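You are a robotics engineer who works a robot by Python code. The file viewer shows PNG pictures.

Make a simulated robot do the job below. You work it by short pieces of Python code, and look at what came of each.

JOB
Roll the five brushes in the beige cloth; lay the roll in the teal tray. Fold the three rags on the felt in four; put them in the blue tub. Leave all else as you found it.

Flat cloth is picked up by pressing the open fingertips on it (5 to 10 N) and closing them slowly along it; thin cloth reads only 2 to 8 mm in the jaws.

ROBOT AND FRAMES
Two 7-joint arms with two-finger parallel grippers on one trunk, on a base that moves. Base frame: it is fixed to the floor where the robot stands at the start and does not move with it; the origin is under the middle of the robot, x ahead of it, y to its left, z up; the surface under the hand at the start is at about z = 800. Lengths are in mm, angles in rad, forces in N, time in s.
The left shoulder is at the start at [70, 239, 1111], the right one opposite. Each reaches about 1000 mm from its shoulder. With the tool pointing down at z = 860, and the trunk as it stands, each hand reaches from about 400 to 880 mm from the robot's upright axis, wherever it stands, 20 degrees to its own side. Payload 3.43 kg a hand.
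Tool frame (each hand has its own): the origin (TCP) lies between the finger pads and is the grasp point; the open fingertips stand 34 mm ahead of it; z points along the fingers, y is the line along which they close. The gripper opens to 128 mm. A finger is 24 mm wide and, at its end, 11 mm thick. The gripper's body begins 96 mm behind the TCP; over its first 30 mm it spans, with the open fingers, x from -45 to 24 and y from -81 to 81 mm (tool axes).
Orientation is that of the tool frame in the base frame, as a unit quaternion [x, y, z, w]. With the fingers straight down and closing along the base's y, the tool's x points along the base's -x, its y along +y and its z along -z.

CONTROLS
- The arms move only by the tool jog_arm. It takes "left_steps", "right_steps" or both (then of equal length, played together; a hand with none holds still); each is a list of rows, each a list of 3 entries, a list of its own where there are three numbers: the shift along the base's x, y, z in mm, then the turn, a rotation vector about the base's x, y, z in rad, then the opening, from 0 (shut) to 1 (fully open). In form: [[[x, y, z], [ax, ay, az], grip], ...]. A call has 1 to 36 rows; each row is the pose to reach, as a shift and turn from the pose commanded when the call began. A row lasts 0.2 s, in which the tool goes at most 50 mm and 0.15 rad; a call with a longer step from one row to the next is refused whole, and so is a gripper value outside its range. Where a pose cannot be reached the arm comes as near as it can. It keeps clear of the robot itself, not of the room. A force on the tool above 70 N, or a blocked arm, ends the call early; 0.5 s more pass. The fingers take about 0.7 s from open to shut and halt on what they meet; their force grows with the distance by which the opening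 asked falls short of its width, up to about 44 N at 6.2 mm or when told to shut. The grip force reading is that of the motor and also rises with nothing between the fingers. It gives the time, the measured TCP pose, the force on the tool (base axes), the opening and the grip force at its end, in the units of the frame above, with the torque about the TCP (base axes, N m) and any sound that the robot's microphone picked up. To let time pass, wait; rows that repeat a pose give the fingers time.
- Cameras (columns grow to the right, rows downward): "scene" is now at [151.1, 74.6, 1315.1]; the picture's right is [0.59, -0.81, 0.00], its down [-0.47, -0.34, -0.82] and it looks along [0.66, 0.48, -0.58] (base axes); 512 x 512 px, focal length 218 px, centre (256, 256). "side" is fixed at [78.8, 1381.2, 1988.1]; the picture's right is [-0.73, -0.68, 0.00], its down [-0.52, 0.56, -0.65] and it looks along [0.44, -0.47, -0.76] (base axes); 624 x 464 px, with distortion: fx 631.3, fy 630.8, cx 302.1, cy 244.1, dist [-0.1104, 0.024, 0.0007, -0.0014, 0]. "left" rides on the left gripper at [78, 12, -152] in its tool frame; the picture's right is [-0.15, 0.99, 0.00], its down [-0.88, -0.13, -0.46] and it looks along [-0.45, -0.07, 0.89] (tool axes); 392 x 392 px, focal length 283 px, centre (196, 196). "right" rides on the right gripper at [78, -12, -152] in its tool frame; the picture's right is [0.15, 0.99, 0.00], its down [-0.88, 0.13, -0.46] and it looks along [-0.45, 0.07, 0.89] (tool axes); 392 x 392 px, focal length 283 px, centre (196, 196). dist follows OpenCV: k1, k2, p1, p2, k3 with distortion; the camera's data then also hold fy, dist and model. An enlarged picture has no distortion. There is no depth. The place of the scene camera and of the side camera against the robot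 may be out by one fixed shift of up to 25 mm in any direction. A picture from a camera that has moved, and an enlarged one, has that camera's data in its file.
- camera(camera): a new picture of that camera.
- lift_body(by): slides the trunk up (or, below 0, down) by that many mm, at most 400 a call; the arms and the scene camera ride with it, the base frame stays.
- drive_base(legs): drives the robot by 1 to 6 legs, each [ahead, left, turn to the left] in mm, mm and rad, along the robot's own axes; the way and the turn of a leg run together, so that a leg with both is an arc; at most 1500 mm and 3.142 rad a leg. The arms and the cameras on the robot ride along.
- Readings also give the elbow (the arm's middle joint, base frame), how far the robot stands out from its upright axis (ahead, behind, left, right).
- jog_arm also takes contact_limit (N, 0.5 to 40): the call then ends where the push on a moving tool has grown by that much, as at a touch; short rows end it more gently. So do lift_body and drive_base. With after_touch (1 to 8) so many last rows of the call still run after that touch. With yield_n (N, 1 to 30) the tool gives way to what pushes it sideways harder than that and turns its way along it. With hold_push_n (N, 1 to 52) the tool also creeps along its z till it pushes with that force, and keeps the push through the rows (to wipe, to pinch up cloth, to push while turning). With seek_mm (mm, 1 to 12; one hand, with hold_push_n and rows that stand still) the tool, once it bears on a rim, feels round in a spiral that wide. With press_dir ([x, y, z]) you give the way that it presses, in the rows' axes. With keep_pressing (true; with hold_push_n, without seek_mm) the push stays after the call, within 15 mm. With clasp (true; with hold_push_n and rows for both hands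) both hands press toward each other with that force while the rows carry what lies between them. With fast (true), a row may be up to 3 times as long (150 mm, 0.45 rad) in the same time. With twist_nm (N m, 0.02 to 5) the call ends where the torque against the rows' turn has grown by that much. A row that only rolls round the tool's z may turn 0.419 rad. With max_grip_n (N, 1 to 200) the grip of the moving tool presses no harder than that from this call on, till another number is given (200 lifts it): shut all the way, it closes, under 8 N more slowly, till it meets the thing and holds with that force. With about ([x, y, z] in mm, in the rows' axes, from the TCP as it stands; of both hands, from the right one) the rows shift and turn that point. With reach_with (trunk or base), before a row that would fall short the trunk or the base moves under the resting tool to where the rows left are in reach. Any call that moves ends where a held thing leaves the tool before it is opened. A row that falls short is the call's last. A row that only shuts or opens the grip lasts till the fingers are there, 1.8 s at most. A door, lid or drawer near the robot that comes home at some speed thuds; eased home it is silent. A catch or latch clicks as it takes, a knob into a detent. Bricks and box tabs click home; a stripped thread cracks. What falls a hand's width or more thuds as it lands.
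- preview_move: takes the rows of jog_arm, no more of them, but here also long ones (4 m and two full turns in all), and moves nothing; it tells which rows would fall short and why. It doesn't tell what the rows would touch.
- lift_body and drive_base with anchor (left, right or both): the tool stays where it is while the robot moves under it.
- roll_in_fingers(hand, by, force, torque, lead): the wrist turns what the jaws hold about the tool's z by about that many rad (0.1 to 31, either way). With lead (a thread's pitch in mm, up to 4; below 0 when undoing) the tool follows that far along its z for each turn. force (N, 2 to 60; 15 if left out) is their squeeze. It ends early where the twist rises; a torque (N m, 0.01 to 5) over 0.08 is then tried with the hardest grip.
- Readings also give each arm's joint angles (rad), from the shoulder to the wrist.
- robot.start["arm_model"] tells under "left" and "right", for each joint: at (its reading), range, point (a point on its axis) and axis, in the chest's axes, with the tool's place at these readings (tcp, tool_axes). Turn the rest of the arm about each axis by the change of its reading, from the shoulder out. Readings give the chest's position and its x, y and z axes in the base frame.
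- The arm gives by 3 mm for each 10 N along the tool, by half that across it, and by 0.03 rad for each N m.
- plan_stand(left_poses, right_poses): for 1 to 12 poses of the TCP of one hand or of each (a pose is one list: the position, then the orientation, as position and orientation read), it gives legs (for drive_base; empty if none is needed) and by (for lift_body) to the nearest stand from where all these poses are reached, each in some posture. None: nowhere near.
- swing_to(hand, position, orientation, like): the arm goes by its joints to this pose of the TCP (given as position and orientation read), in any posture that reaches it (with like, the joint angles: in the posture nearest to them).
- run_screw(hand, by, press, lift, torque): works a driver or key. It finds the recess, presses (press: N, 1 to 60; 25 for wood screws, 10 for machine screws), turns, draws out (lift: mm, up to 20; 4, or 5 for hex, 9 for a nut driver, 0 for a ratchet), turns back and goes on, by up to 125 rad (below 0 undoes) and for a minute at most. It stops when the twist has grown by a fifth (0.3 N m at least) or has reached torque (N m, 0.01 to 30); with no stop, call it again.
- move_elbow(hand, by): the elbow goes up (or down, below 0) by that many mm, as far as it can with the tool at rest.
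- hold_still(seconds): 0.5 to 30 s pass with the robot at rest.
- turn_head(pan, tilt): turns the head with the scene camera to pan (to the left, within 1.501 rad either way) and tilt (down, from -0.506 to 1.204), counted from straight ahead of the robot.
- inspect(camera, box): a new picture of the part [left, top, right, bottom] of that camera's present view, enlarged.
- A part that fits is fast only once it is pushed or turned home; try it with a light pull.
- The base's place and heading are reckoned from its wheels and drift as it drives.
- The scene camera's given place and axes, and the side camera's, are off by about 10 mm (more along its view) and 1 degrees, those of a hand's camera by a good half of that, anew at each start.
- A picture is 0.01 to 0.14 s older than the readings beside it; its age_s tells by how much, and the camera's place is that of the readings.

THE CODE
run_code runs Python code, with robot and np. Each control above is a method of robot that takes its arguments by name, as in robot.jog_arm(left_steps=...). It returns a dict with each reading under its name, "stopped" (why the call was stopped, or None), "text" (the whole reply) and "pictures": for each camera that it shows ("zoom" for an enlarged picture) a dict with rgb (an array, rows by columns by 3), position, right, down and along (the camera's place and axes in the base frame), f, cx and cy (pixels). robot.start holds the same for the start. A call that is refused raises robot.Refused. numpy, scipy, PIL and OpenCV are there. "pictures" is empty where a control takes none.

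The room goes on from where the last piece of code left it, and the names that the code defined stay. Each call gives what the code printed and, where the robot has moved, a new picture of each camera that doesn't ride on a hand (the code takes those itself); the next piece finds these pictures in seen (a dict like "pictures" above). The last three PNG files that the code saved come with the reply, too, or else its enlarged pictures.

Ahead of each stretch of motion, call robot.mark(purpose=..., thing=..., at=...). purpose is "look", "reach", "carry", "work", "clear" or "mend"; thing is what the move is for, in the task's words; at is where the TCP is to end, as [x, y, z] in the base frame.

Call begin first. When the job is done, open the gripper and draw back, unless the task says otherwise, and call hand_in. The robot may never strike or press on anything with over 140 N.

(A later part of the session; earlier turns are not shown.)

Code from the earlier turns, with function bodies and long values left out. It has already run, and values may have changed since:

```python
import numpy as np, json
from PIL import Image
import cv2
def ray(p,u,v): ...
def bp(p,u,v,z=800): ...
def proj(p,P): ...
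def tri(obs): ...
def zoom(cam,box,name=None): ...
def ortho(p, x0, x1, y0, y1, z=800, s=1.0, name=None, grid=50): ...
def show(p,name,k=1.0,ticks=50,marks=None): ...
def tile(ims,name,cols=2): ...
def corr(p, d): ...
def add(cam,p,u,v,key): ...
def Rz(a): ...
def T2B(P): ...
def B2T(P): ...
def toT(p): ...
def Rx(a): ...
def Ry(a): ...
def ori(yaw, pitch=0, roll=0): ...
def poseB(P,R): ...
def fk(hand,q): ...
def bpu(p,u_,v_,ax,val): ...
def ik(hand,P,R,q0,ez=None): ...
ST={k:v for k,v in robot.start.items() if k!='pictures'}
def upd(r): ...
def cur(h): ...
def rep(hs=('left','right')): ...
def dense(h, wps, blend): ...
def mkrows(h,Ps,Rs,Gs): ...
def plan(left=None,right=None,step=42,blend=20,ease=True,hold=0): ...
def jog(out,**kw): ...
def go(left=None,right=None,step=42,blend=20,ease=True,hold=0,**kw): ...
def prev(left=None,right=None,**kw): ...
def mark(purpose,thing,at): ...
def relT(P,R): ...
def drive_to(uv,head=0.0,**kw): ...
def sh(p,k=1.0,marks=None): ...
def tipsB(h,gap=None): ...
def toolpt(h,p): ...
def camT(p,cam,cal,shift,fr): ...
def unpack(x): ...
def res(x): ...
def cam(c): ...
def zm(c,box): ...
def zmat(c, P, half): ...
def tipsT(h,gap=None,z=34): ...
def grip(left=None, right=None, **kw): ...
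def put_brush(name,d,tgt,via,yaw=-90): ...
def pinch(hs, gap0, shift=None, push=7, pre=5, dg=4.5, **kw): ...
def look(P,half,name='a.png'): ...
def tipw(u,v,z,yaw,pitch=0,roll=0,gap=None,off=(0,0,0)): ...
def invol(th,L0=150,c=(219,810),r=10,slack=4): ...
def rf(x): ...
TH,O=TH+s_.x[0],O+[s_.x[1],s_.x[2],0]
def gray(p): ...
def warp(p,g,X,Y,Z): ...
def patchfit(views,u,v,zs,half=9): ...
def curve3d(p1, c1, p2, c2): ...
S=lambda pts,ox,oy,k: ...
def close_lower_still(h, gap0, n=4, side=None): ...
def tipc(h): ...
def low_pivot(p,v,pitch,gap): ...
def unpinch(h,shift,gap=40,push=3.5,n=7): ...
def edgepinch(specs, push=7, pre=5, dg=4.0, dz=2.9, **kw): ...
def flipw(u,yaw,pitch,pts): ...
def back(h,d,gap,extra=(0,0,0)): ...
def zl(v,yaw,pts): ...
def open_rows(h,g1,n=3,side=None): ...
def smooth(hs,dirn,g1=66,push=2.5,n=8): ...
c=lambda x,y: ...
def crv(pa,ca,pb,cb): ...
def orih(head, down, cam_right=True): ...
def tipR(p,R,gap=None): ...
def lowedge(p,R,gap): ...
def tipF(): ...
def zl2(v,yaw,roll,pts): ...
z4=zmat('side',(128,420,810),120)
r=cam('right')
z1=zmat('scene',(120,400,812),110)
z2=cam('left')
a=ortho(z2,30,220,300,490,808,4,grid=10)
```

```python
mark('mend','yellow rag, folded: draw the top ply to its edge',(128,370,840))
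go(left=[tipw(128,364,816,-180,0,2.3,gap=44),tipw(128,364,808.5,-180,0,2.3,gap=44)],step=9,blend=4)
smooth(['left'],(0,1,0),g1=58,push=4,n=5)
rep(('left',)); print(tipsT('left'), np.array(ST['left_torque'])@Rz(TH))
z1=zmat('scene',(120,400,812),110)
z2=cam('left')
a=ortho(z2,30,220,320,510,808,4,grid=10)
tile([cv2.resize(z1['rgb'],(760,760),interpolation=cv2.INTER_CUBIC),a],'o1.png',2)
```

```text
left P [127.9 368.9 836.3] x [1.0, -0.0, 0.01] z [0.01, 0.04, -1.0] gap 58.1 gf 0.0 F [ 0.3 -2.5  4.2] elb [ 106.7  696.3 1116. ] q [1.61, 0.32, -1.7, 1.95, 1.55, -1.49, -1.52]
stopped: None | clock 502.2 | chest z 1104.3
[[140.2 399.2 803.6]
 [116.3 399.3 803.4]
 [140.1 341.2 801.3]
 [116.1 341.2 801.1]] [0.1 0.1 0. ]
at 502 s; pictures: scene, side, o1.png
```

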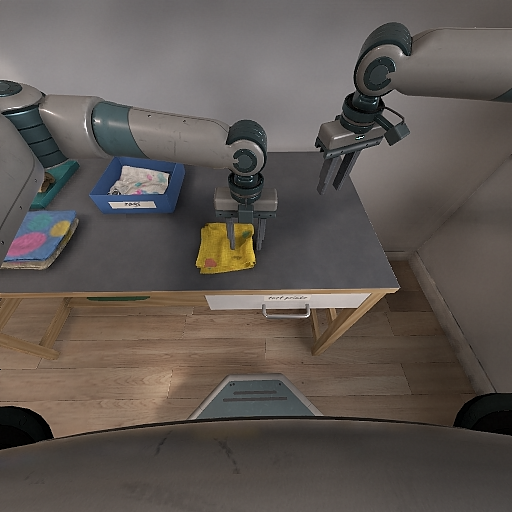

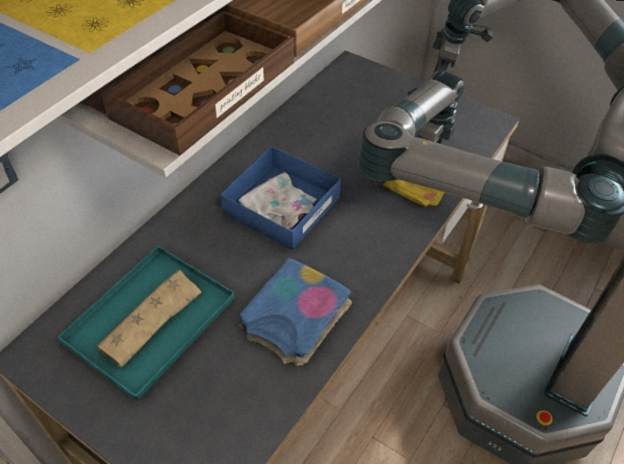

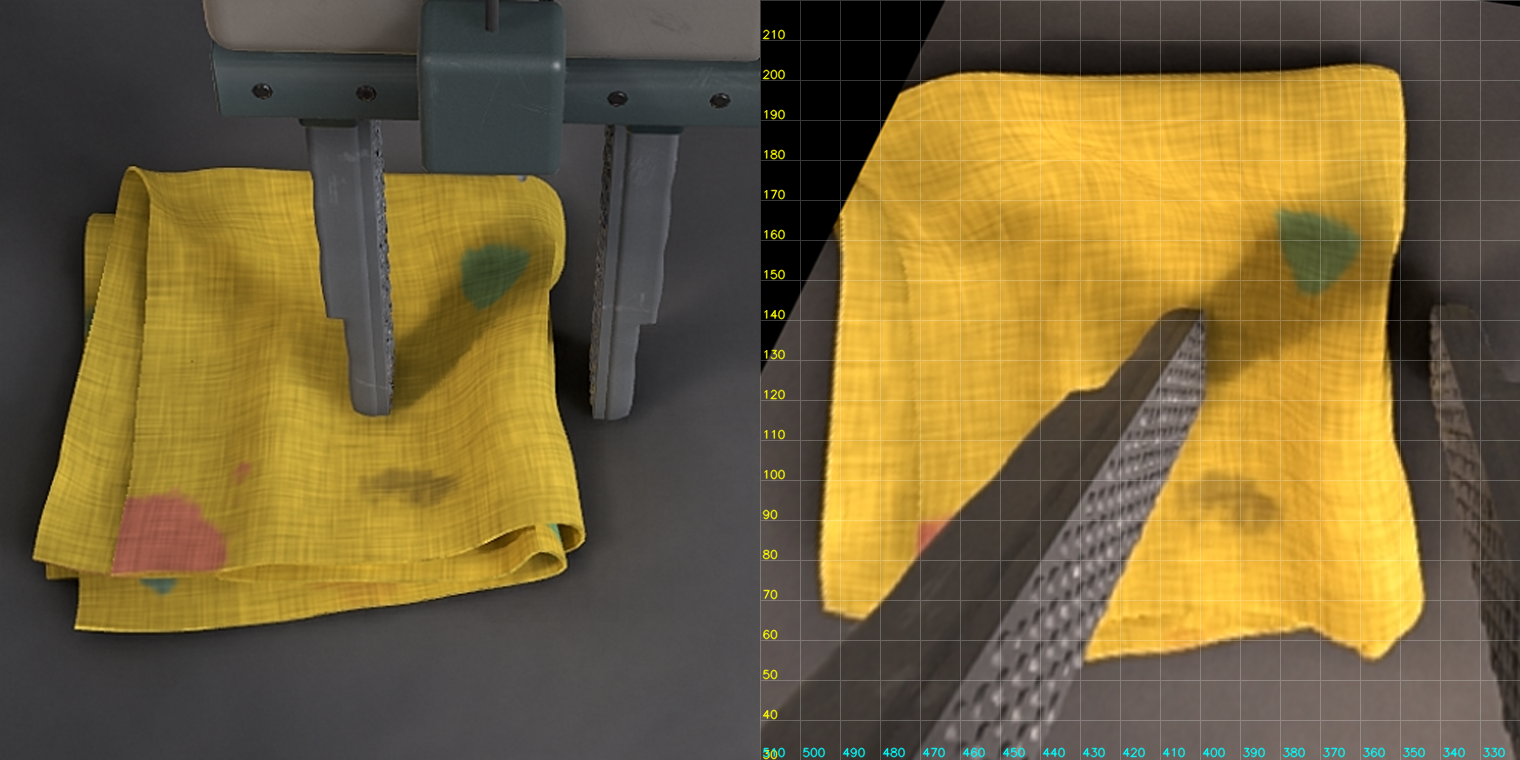

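```python
mark('mend','yellow rag, folded: draw the top ply to its edge',(128,373,837))
g0=ST['left_finger_gap']; s=Rz(TH)@np.array([0,4.0,0])
jog({'left_steps':[[[float(x) for x in s*i/3],[0,0,0],float(g0+8*i/3)/128] for i in (1,2,3,3)]},hold_push_n=4,press_dir=[0,0,-1])
g0=ST['left_finger_gap']
zb_=zmat('scene',(120,410,812),110)
mark('reach','yellow rag, folded',(128,398,837))
edgepinch({'left':(-1,g0)},push=8,pre=2,dg=4.5,dz=2.9,max_grip_n=200)
rep(('left',)); print(tipsT('left'), np.array(ST['left_torque'])@Rz(TH))
z1=zmat('scene',(120,410,812),110)
z2=cam('left')
tile([cv2.resize(z['rgb'],(640,640),interpolation=cv2.INTER_CUBIC) for z in (zb_,z1,z2)],'o1.png',3)
```

```text
left P [128.  397.2 836.3] x [1.0, -0.01, 0.0] z [0.0, 0.22, -0.98] gap 3.8 gf 44.5 F [ 1.  -4.8  7.3] elb [ 110.   679.6 1128. ] q [1.64, 0.28, -1.76, 1.93, 1.58, -1.61, -1.52]
stopped: None | clock 507.7 | chest z 1104.3
[[140.2 406.5 803.6]
 [116.2 406.6 803.5]
 [140.1 402.7 802.7]
 [116.1 402.9 802.7]] [-0.1  0.2  0.1]
at 508 s; pictures: scene, side, o1.png
```

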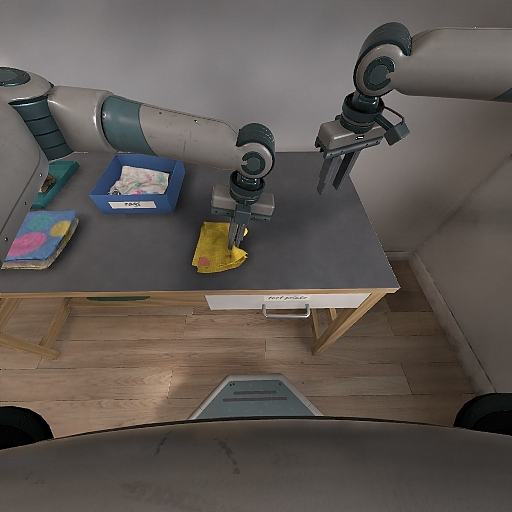

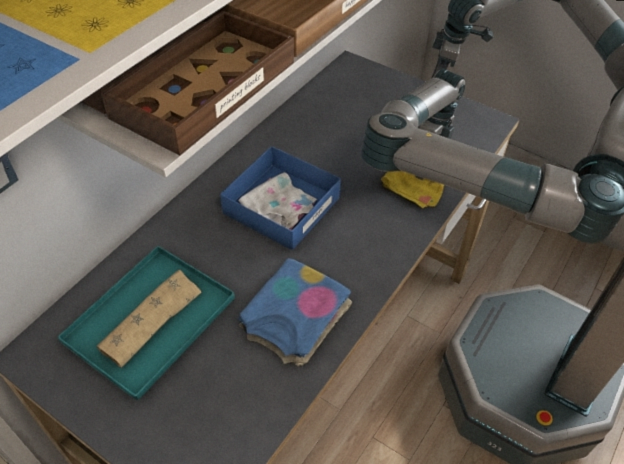

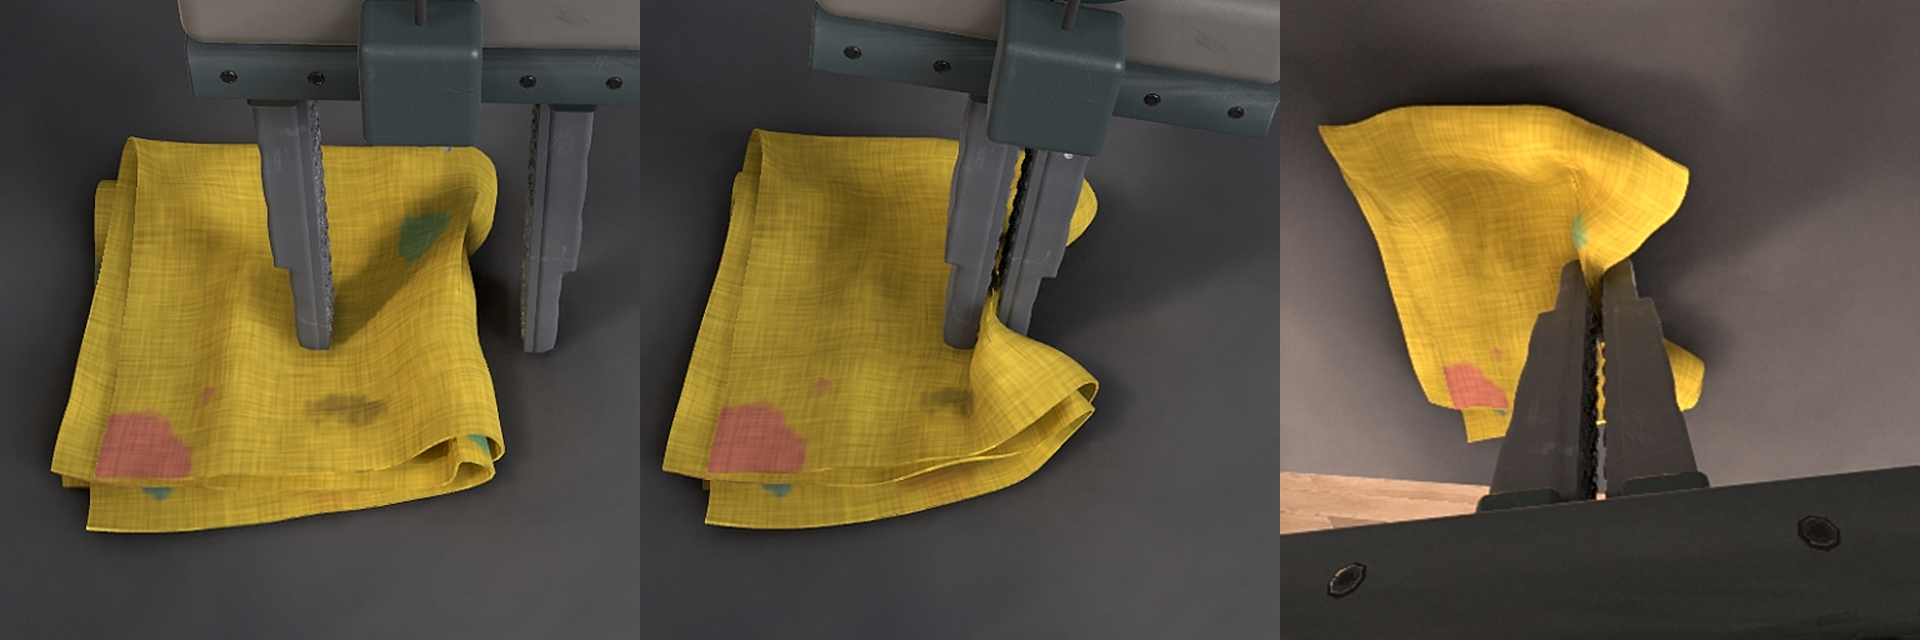

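```python
z1=zmat('scene',(105,395,820),60)
z2=zmat('left',(150,400,820),60)
z4=zmat('side',(128,420,815),110)
for z in (z1,z2):
    im=np.ascontiguousarray(z['rgb']).copy()
    P_,R_=cur('left')
    for d in (0,10,20,30,40):
        for sx in ((-12,) if z is z1 else (12,)):
            pt_=P_+R_[:,2]*(34-d)+R_[:,0]*sx+R_[:,1]*8
            uu,vv=proj(z,pt_)[0]; cv2.circle(im,(int(uu),int(vv)),2,(255,0,0),-1)
    z['im']=im
tile([cv2.resize(i,(640,640),interpolation=cv2.INTER_CUBIC) for i in (z1['im'],z2['im'],z4['rgb'])],'o1.png',3)
```

```text
at 508 s; pictures: o1.png
```

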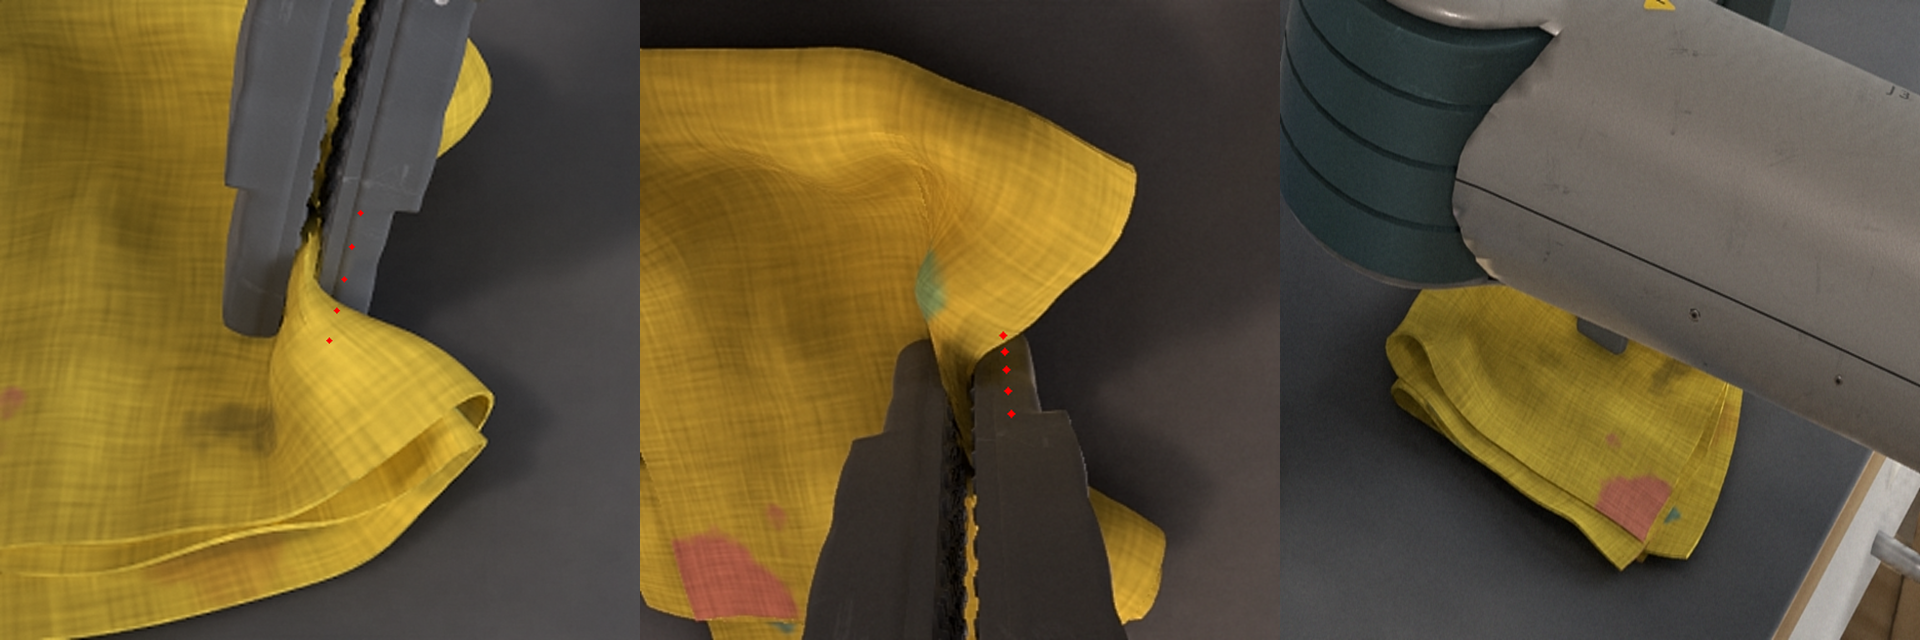

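```python
mark('carry','yellow rag, folded',(137,455,955))
go(left=[tipw(129,414,850,-180,0,11,gap=0),tipw(137,455,922,-180,0,3)],step=26)
rep(('left',))
z1=zmat('scene',(135,460,865),130)
z2=cam('left')
z4=zmat('side',(135,460,860),130)
tile([cv2.resize(z['rgb'],(600,600),interpolation=cv2.INTER_CUBIC) for z in (z1,z2,z4)],'o1.png',3)
```

```text
left P [136.7 454.9 953. ] x [1.0, 0.0, 0.01] z [0.0, 0.06, -1.0] gap 3.8 gf 44.1 F [ 0.9  0.2 -0.4] elb [  69.7  774.3 1185. ] q [1.78, 0.52, -1.59, 2.01, 1.76, -1.63, -1.66]
stopped: None | clock 509.6 | chest z 1103.3
at 510 s; pictures: scene, side, o1.png
```

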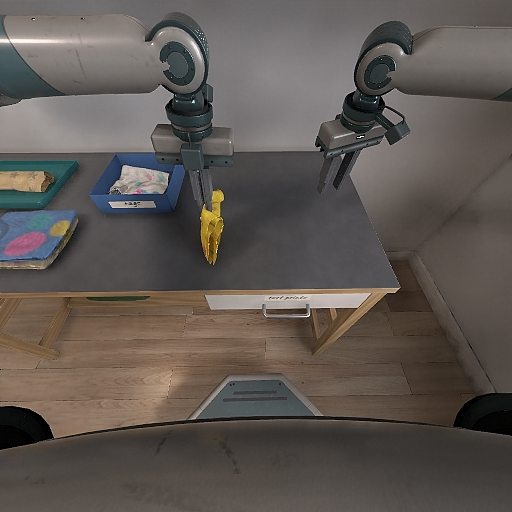

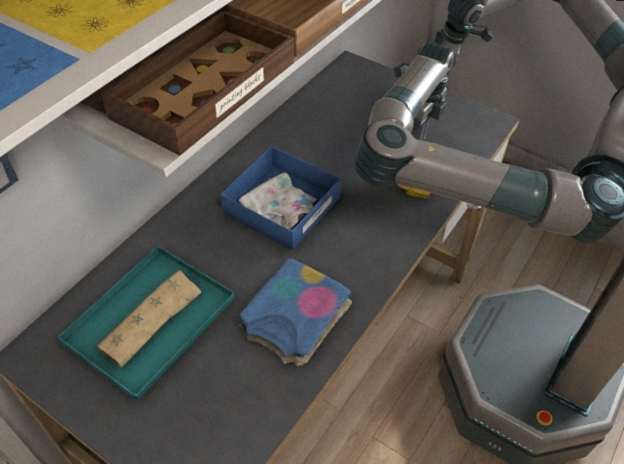

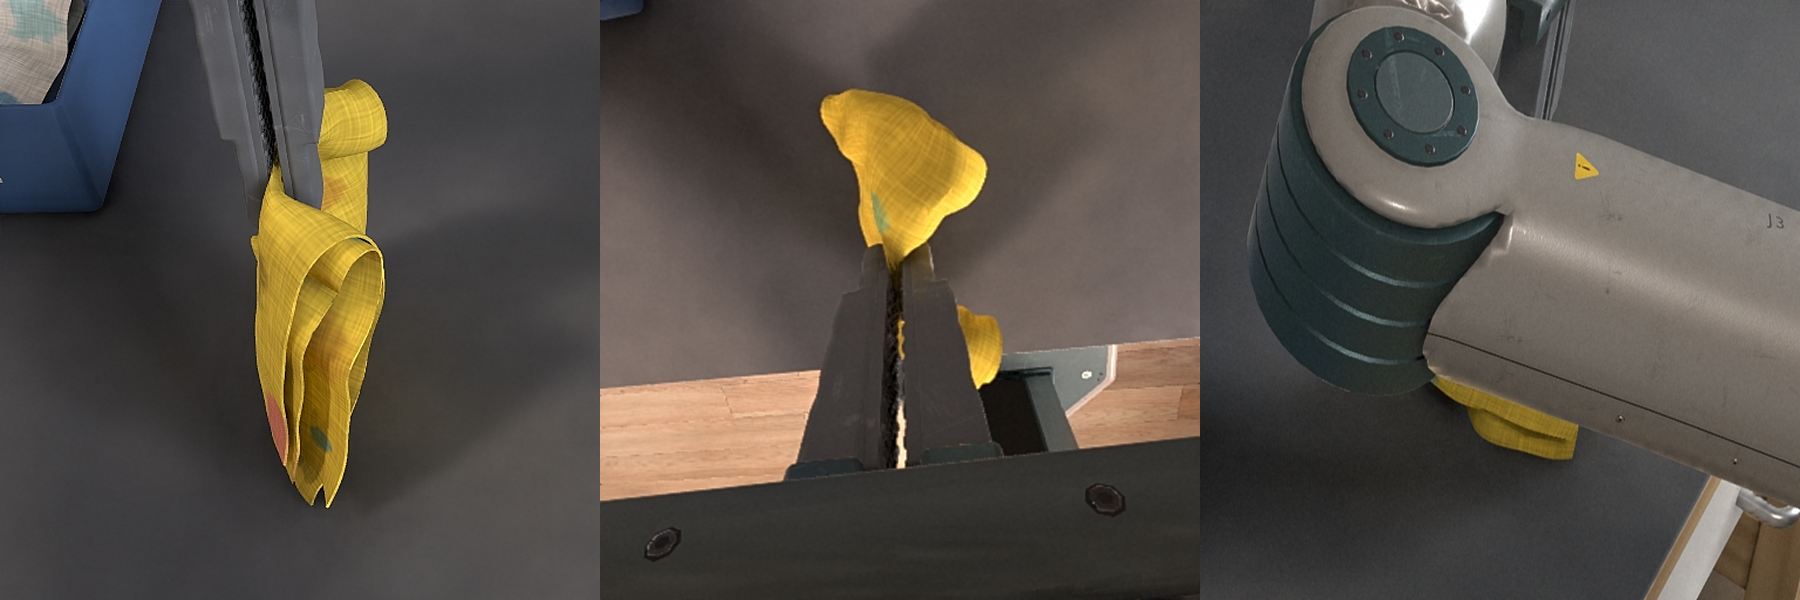

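```python
Lw=[tipw(185,535,988,-180,0,-18,gap=0),tipw(222,560,1004,-180,0,-34),tipw(300,570,1009,-180,0,-48),tipw(372,578,1006,-180,0,-48),tipw(376,618,982,-180,0,-44),tipw(376,664,934,-180,0,-36)]
prev(left=Lw,step=28)
mark('carry','yellow rag, folded',(376,684,961))
go(left=Lw,step=28)
rep(('left',))
z1=zmat('scene',(375,680,880),150)
z2=cam('left')
z4=zmat('side',(375,690,860),150)
tile([cv2.resize(z['rgb'],(600,600),interpolation=cv2.INTER_CUBIC) for z in (z1,z2,z4)],'o1.png',3)
```

```text
18 rows: every row is in reach
left P [376.4 685.1 961. ] x [1.0, -0.0, -0.0] z [-0.0, -0.59, -0.81] gap 3.4 gf 44.0 F [1.5 1.2 0.1] elb [  38.2  842.2 1104. ] q [1.55, 0.7, -1.32, 0.87, 2.03, -1.62, -2.92]
stopped: None | clock 514.7 | chest z 1103.6
at 515 s; pictures: scene, side, o1.png
```

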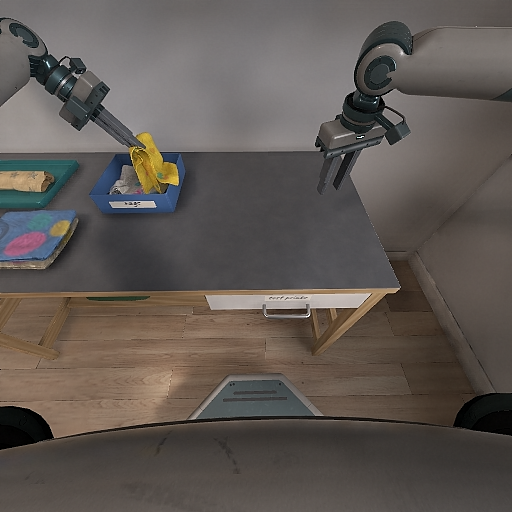

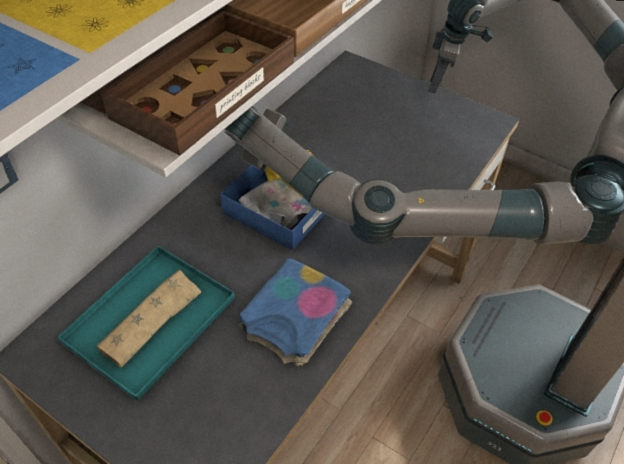

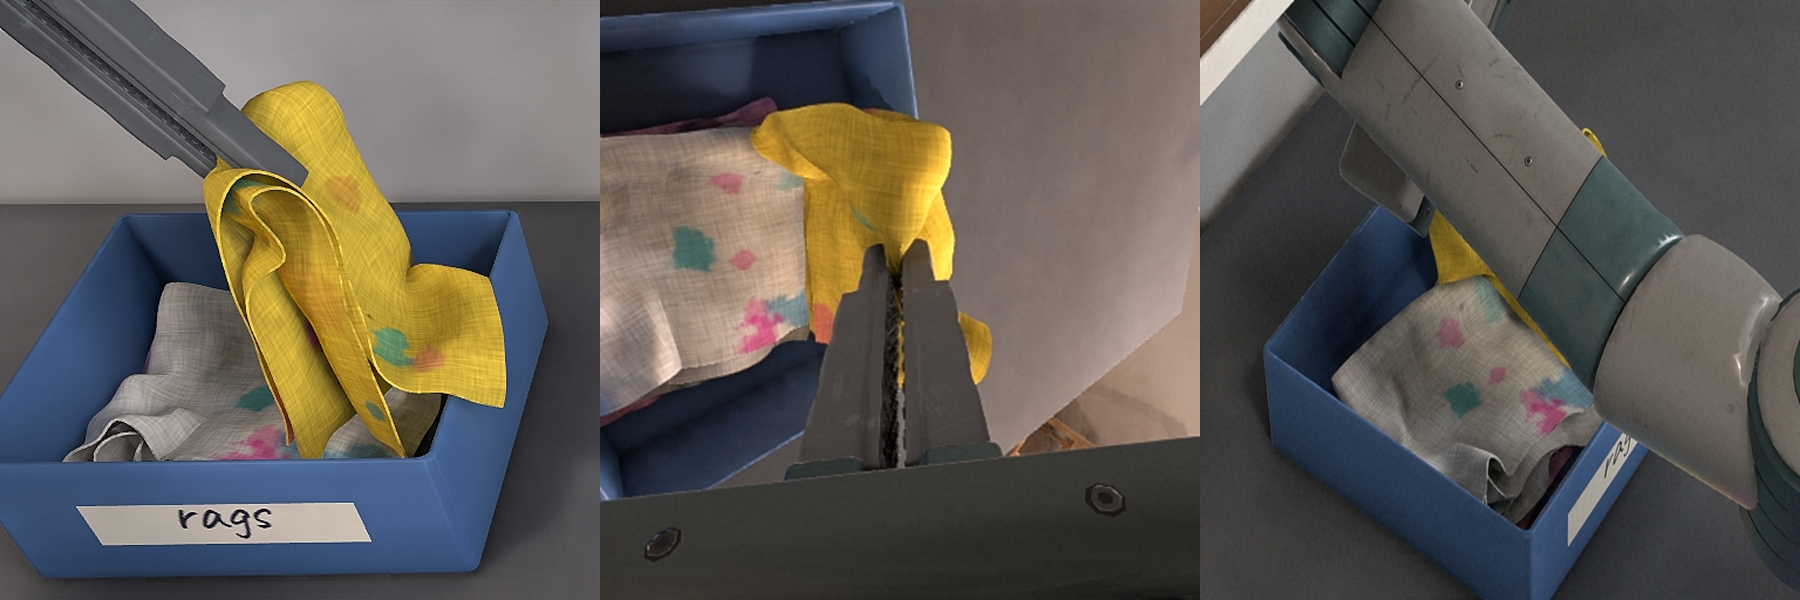

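```python
mark('carry','yellow rag, folded',(376,727,927))
go(left=[tipw(376,688,918,-180,0,-33,gap=0),tipw(376,710,898,-179.5,0,-30)],step=16)
rep(('left',))
z1=zmat('scene',(375,690,870),140)
z2=cam('left')
z4=zmat('side',(375,690,850),140)
tile([cv2.resize(z['rgb'],(600,600),interpolation=cv2.INTER_CUBIC) for z in (z1,z2,z4)],'o1.png',3)
```

```text
left P [376.9 726.8 927.6] x [1.0, 0.0, -0.01] z [-0.0, -0.5, -0.87] gap 3.4 gf 44.2 F [1.  1.4 0.4] elb [  35.6  844.6 1104. ] q [1.55, 0.71, -1.4, 0.82, 1.97, -1.62, -3.0]
stopped: None | clock 516.4 | chest z 1103.7
at 516 s; pictures: scene, side, o1.png
```

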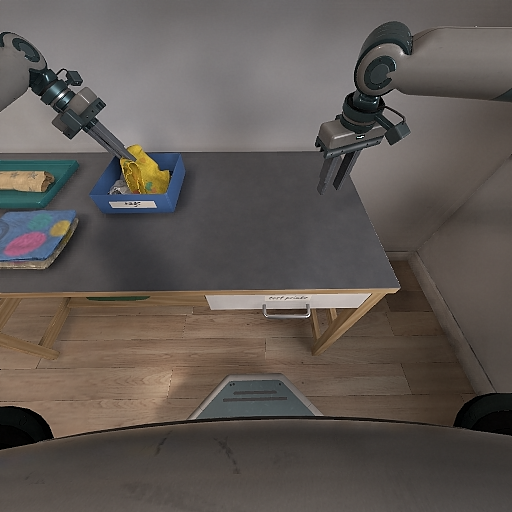

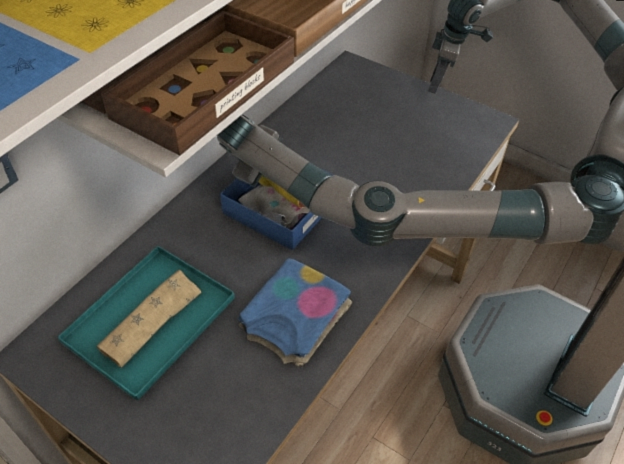

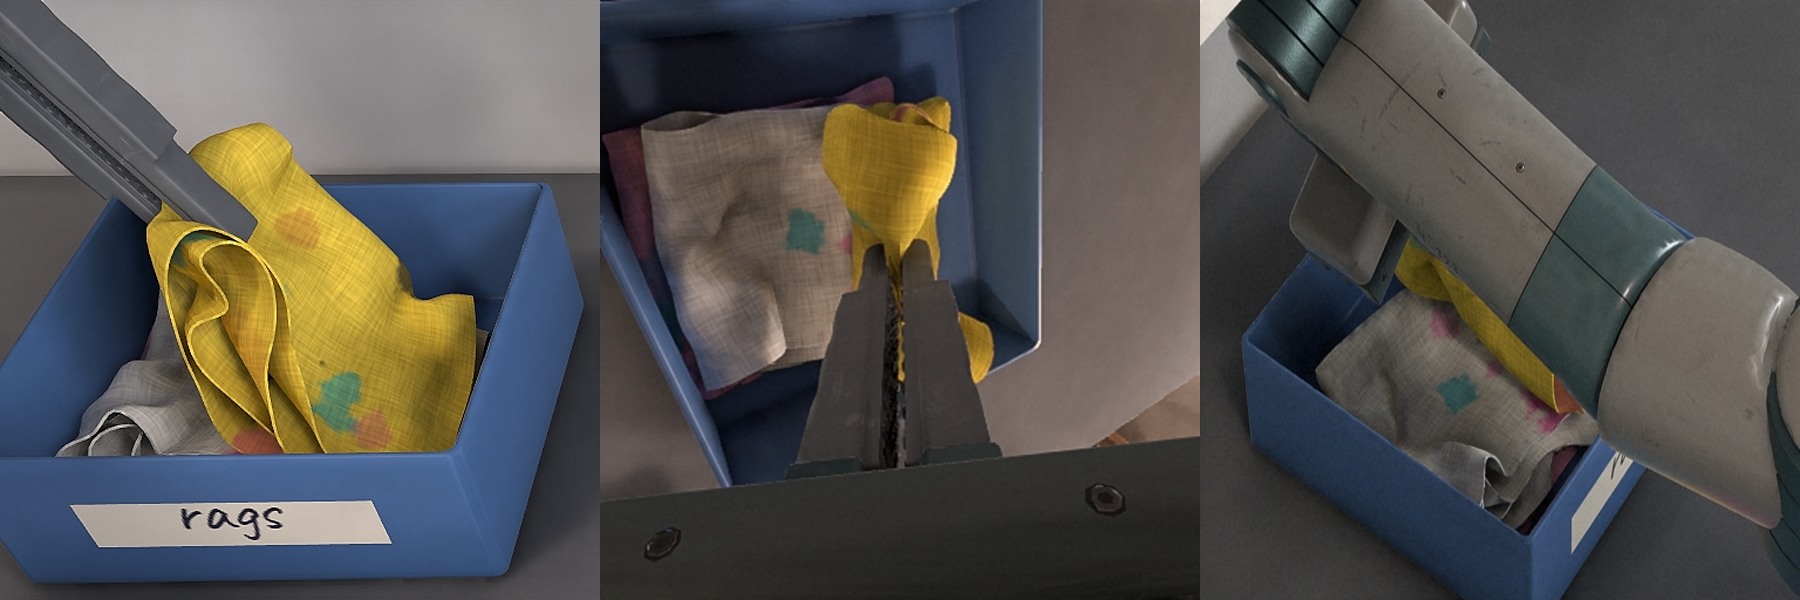

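```python
mark('carry','yellow rag, folded',(376,764,885))
go(left=[tipw(376,732,876,-178.5,0,-26,gap=0),tipw(376,752,854,-177.5,0,-21)],step=16)
rep(('left',))
z1=zmat('scene',(375,710,860),140)
z2=cam('left')
z4=zmat('side',(375,700,850),140)
tile([cv2.resize(z['rgb'],(600,600),interpolation=cv2.INTER_CUBIC) for z in (z1,z2,z4)],'o1.png',3)
ortho(z2,250,510,580,840,830,2.6,'o2.png',grid=20);
```

```text
left P [374.8 762.3 885.8] x [1.0, 0.04, -0.02] z [-0.0, -0.36, -0.93] gap 3.4 gf 44.4 F [1.2 0.7 0.5] elb [  32.2  849.2 1094. ] q [1.53, 0.72, -1.44, 0.84, 1.85, -1.58, -2.98]
stopped: None | clock 518.7 | chest z 1103.7
at 519 s; pictures: scene, side, o1.png, o2.png
```

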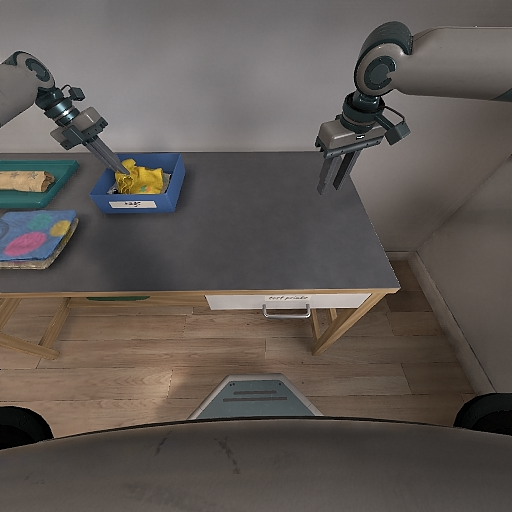

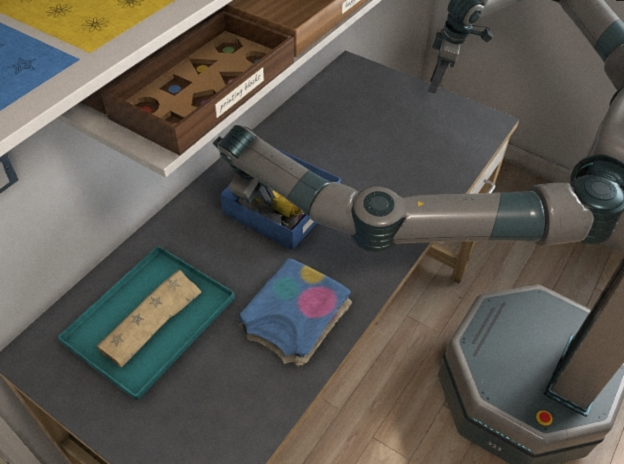

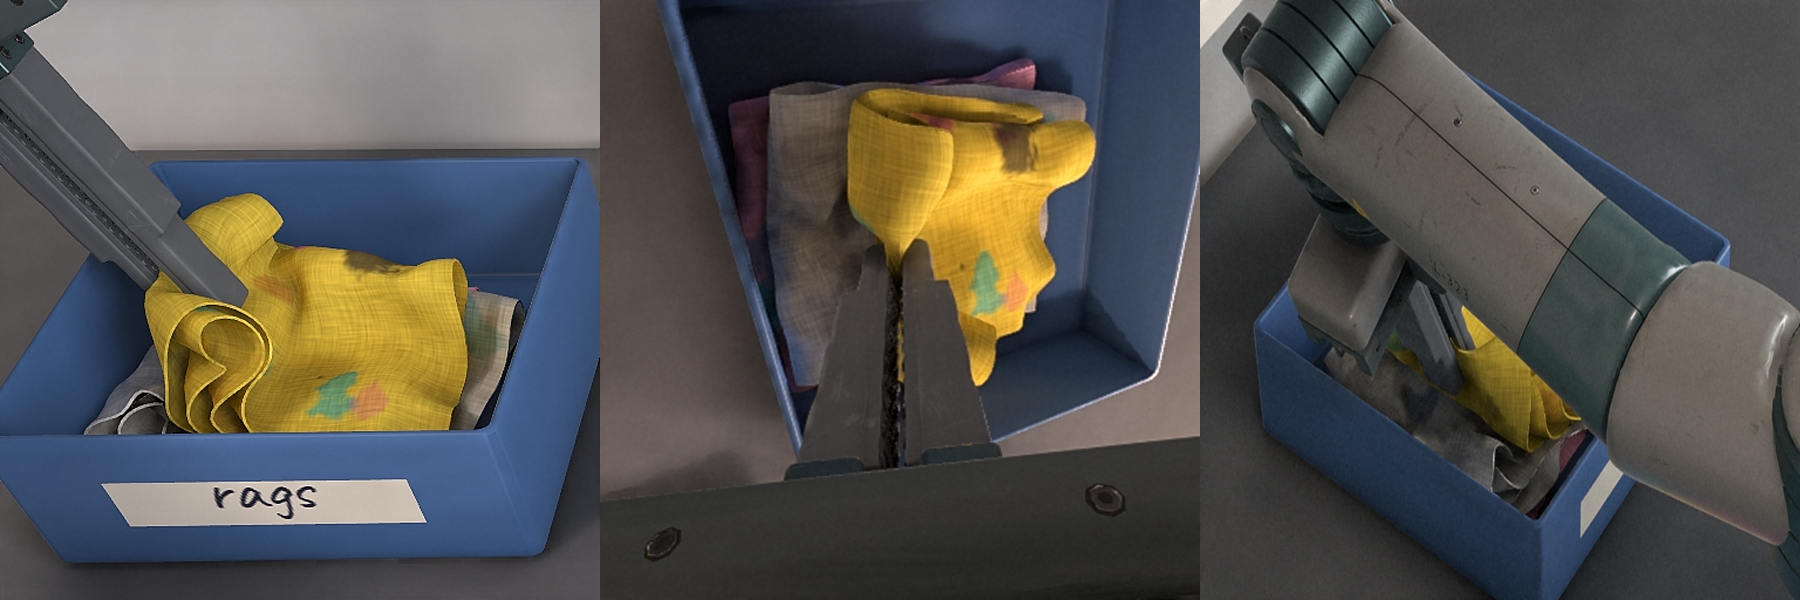

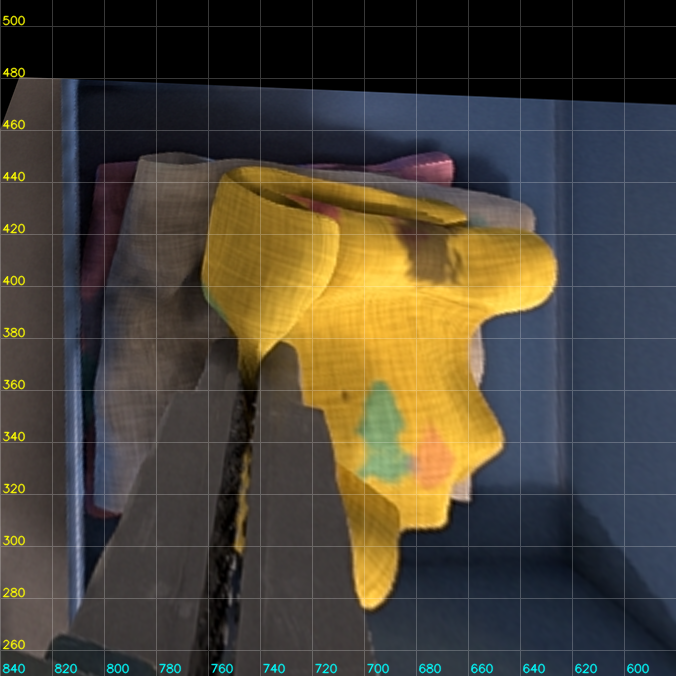

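```python
Lw=[tipw(376,761,847,-175,0,-29,gap=0)]
prev(left=Lw,step=10)
mark('carry','yellow rag, folded',(376,777,877))
go(left=Lw,step=10,contact_limit=5)
rep(('left',)); print(tipsT('left'))
z1=zmat('scene',(375,720,860),130)
z2=cam('left')
z4=zmat('side',(375,720,850),130)
tile([cv2.resize(z['rgb'],(600,600),interpolation=cv2.INTER_CUBIC) for z in (z1,z2,z4)],'o1.png',3)
```

```text
6 rows: left hand would fall short: row 4, 5, 6 (row 4: joint 7 at its end (1 is at the shoulder); short by 3.0 mm and 0.017 rad; another posture of the arm reaches the last pose; with reach_with the robot looks for a place from which the rows are in reach)
left P [374.3 770.1 881.1] x [1.0, 0.07, -0.02] z [0.01, -0.42, -0.91] gap 3.4 gf 44.2 F [1.6 1.  0. ] elb [  34.8  839.7 1047.1] q [1.35, 0.68, -0.96, 0.78, 1.55, -1.74, -2.99]
stopped: None | clock 520.4 | chest z 1104.3
[[386.3 758.  849.3]
 [362.4 756.4 849.9]
 [386.6 754.9 850.8]
 [362.6 753.3 851.3]]
at 520 s; pictures: scene, side, o1.png
```

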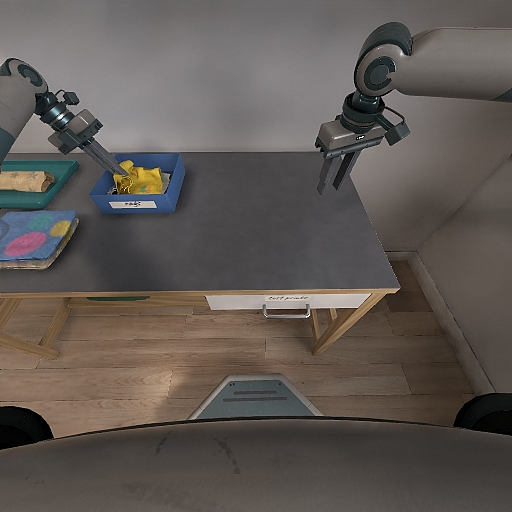

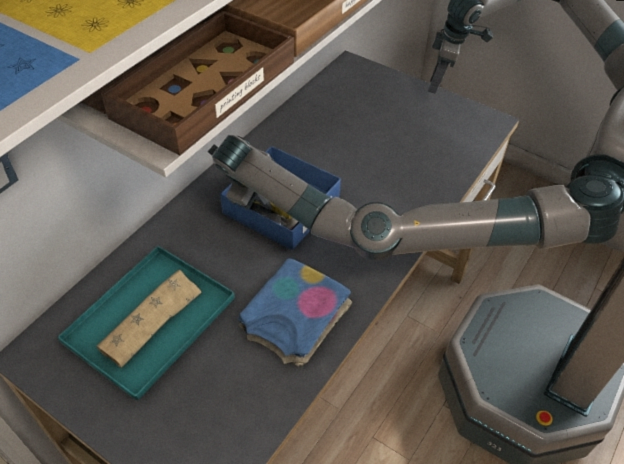

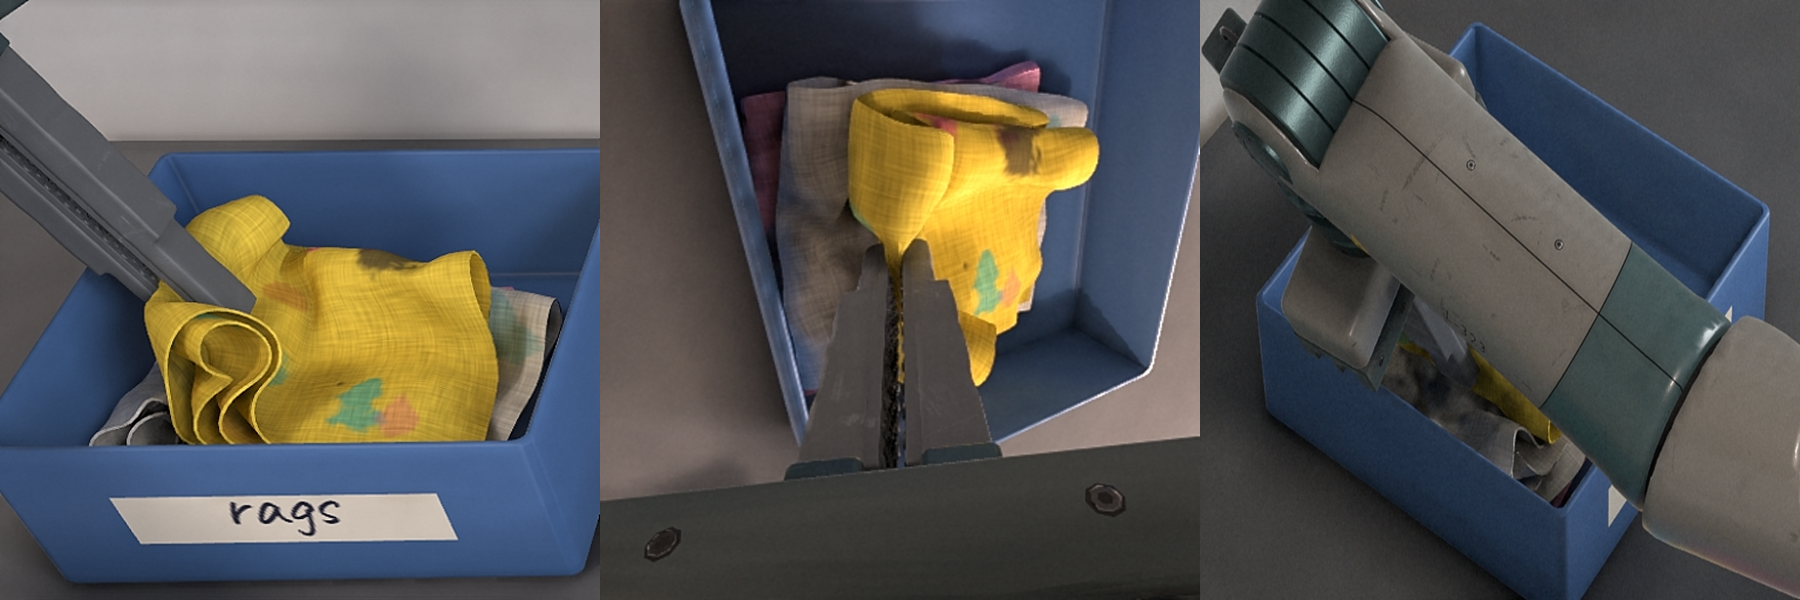

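```python
mark('clear','yellow rag, folded',(374,775,935))
jog({'left_steps':open_rows('left',18,n=2)})
za_=zmat('scene',(375,720,860),130); zb_=cam('left')
print(tipsT('left'))
Lw=[tipw(374,757,872,-173,0,-20,gap=18),tipw(373,764,902,-168,0,-14)]
prev(left=Lw,step=18)
tile([cv2.resize(z['rgb'],(600,600),interpolation=cv2.INTER_CUBIC) for z in (za_,zb_)],'o1.png',3)
```

```text
[[386.9 758.6 849.4]
 [362.9 757.  850. ]
 [388.1 742.8 856.8]
 [364.2 741.2 857.4]]
6 rows: every row is in reach
at 521 s; pictures: scene, side, o1.png
```

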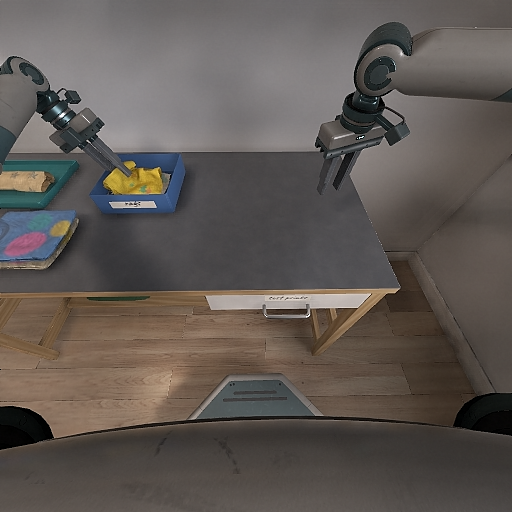

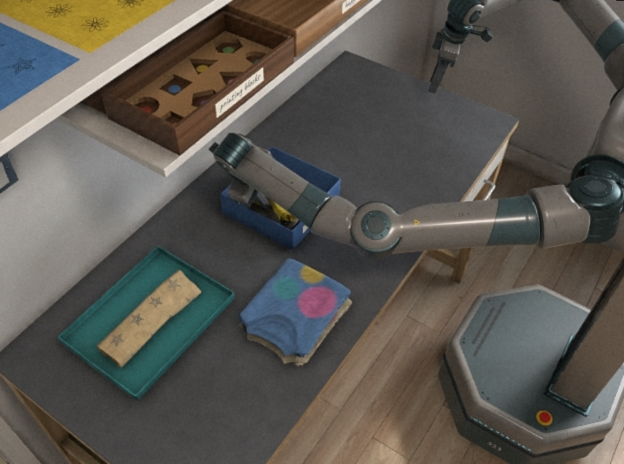

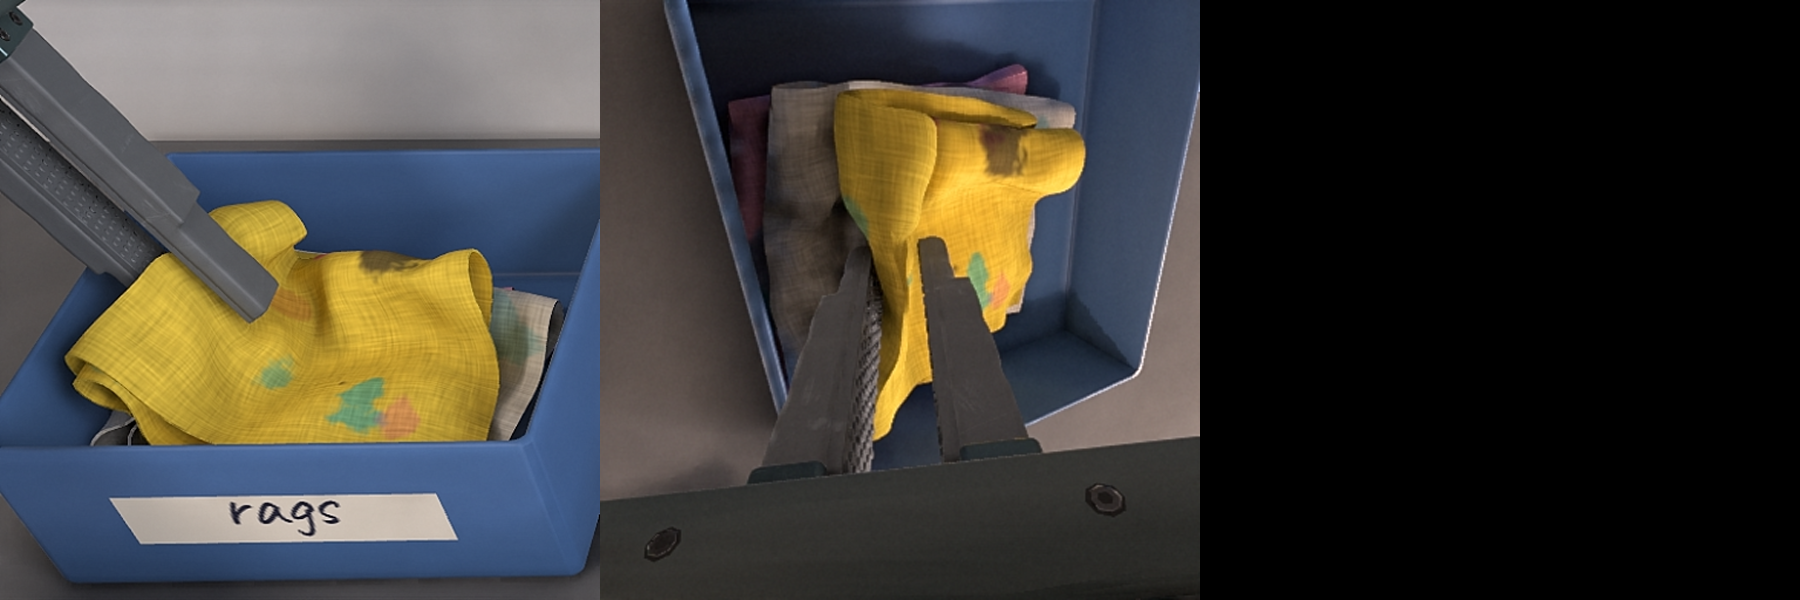

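```python
Lw=[tipw(375,763,872,-172,0,-20,gap=18),tipw(374,778,895,-166,0,-14)]
prev(left=Lw,step=16)
mark('clear','yellow rag, folded',(374,786,928))
go(left=Lw,step=16)
rep(('left',)); print(tipsT('left'))
z1=zmat('scene',(375,720,850),130)
z2=cam('left')
z4=zmat('side',(375,720,850),130)
tile([cv2.resize(z['rgb'],(600,600),interpolation=cv2.INTER_CUBIC) for z in (z1,z2,z4)],'o1.png',3)
ortho(z2,250,510,580,840,835,2.6,'o2.png',grid=20);
```

```text
7 rows: every row is in reach
left P [373.1 785.3 927.8] x [0.97, 0.23, -0.06] z [0.0, -0.25, -0.97] gap 17.5 gf 0.2 F [1.  0.7 0.2] elb [  38.9  840.1 1079. ] q [1.45, 0.68, -1.02, 0.86, 1.43, -1.82, -2.75]
stopped: None | clock 523.0 | chest z 1104.3
[[382.8 788.  892.1]
 [359.5 782.4 893.4]
 [387.  771.5 896.3]
 [363.7 765.9 897.6]]
at 523 s; pictures: scene, side, o1.png, o2.png
```

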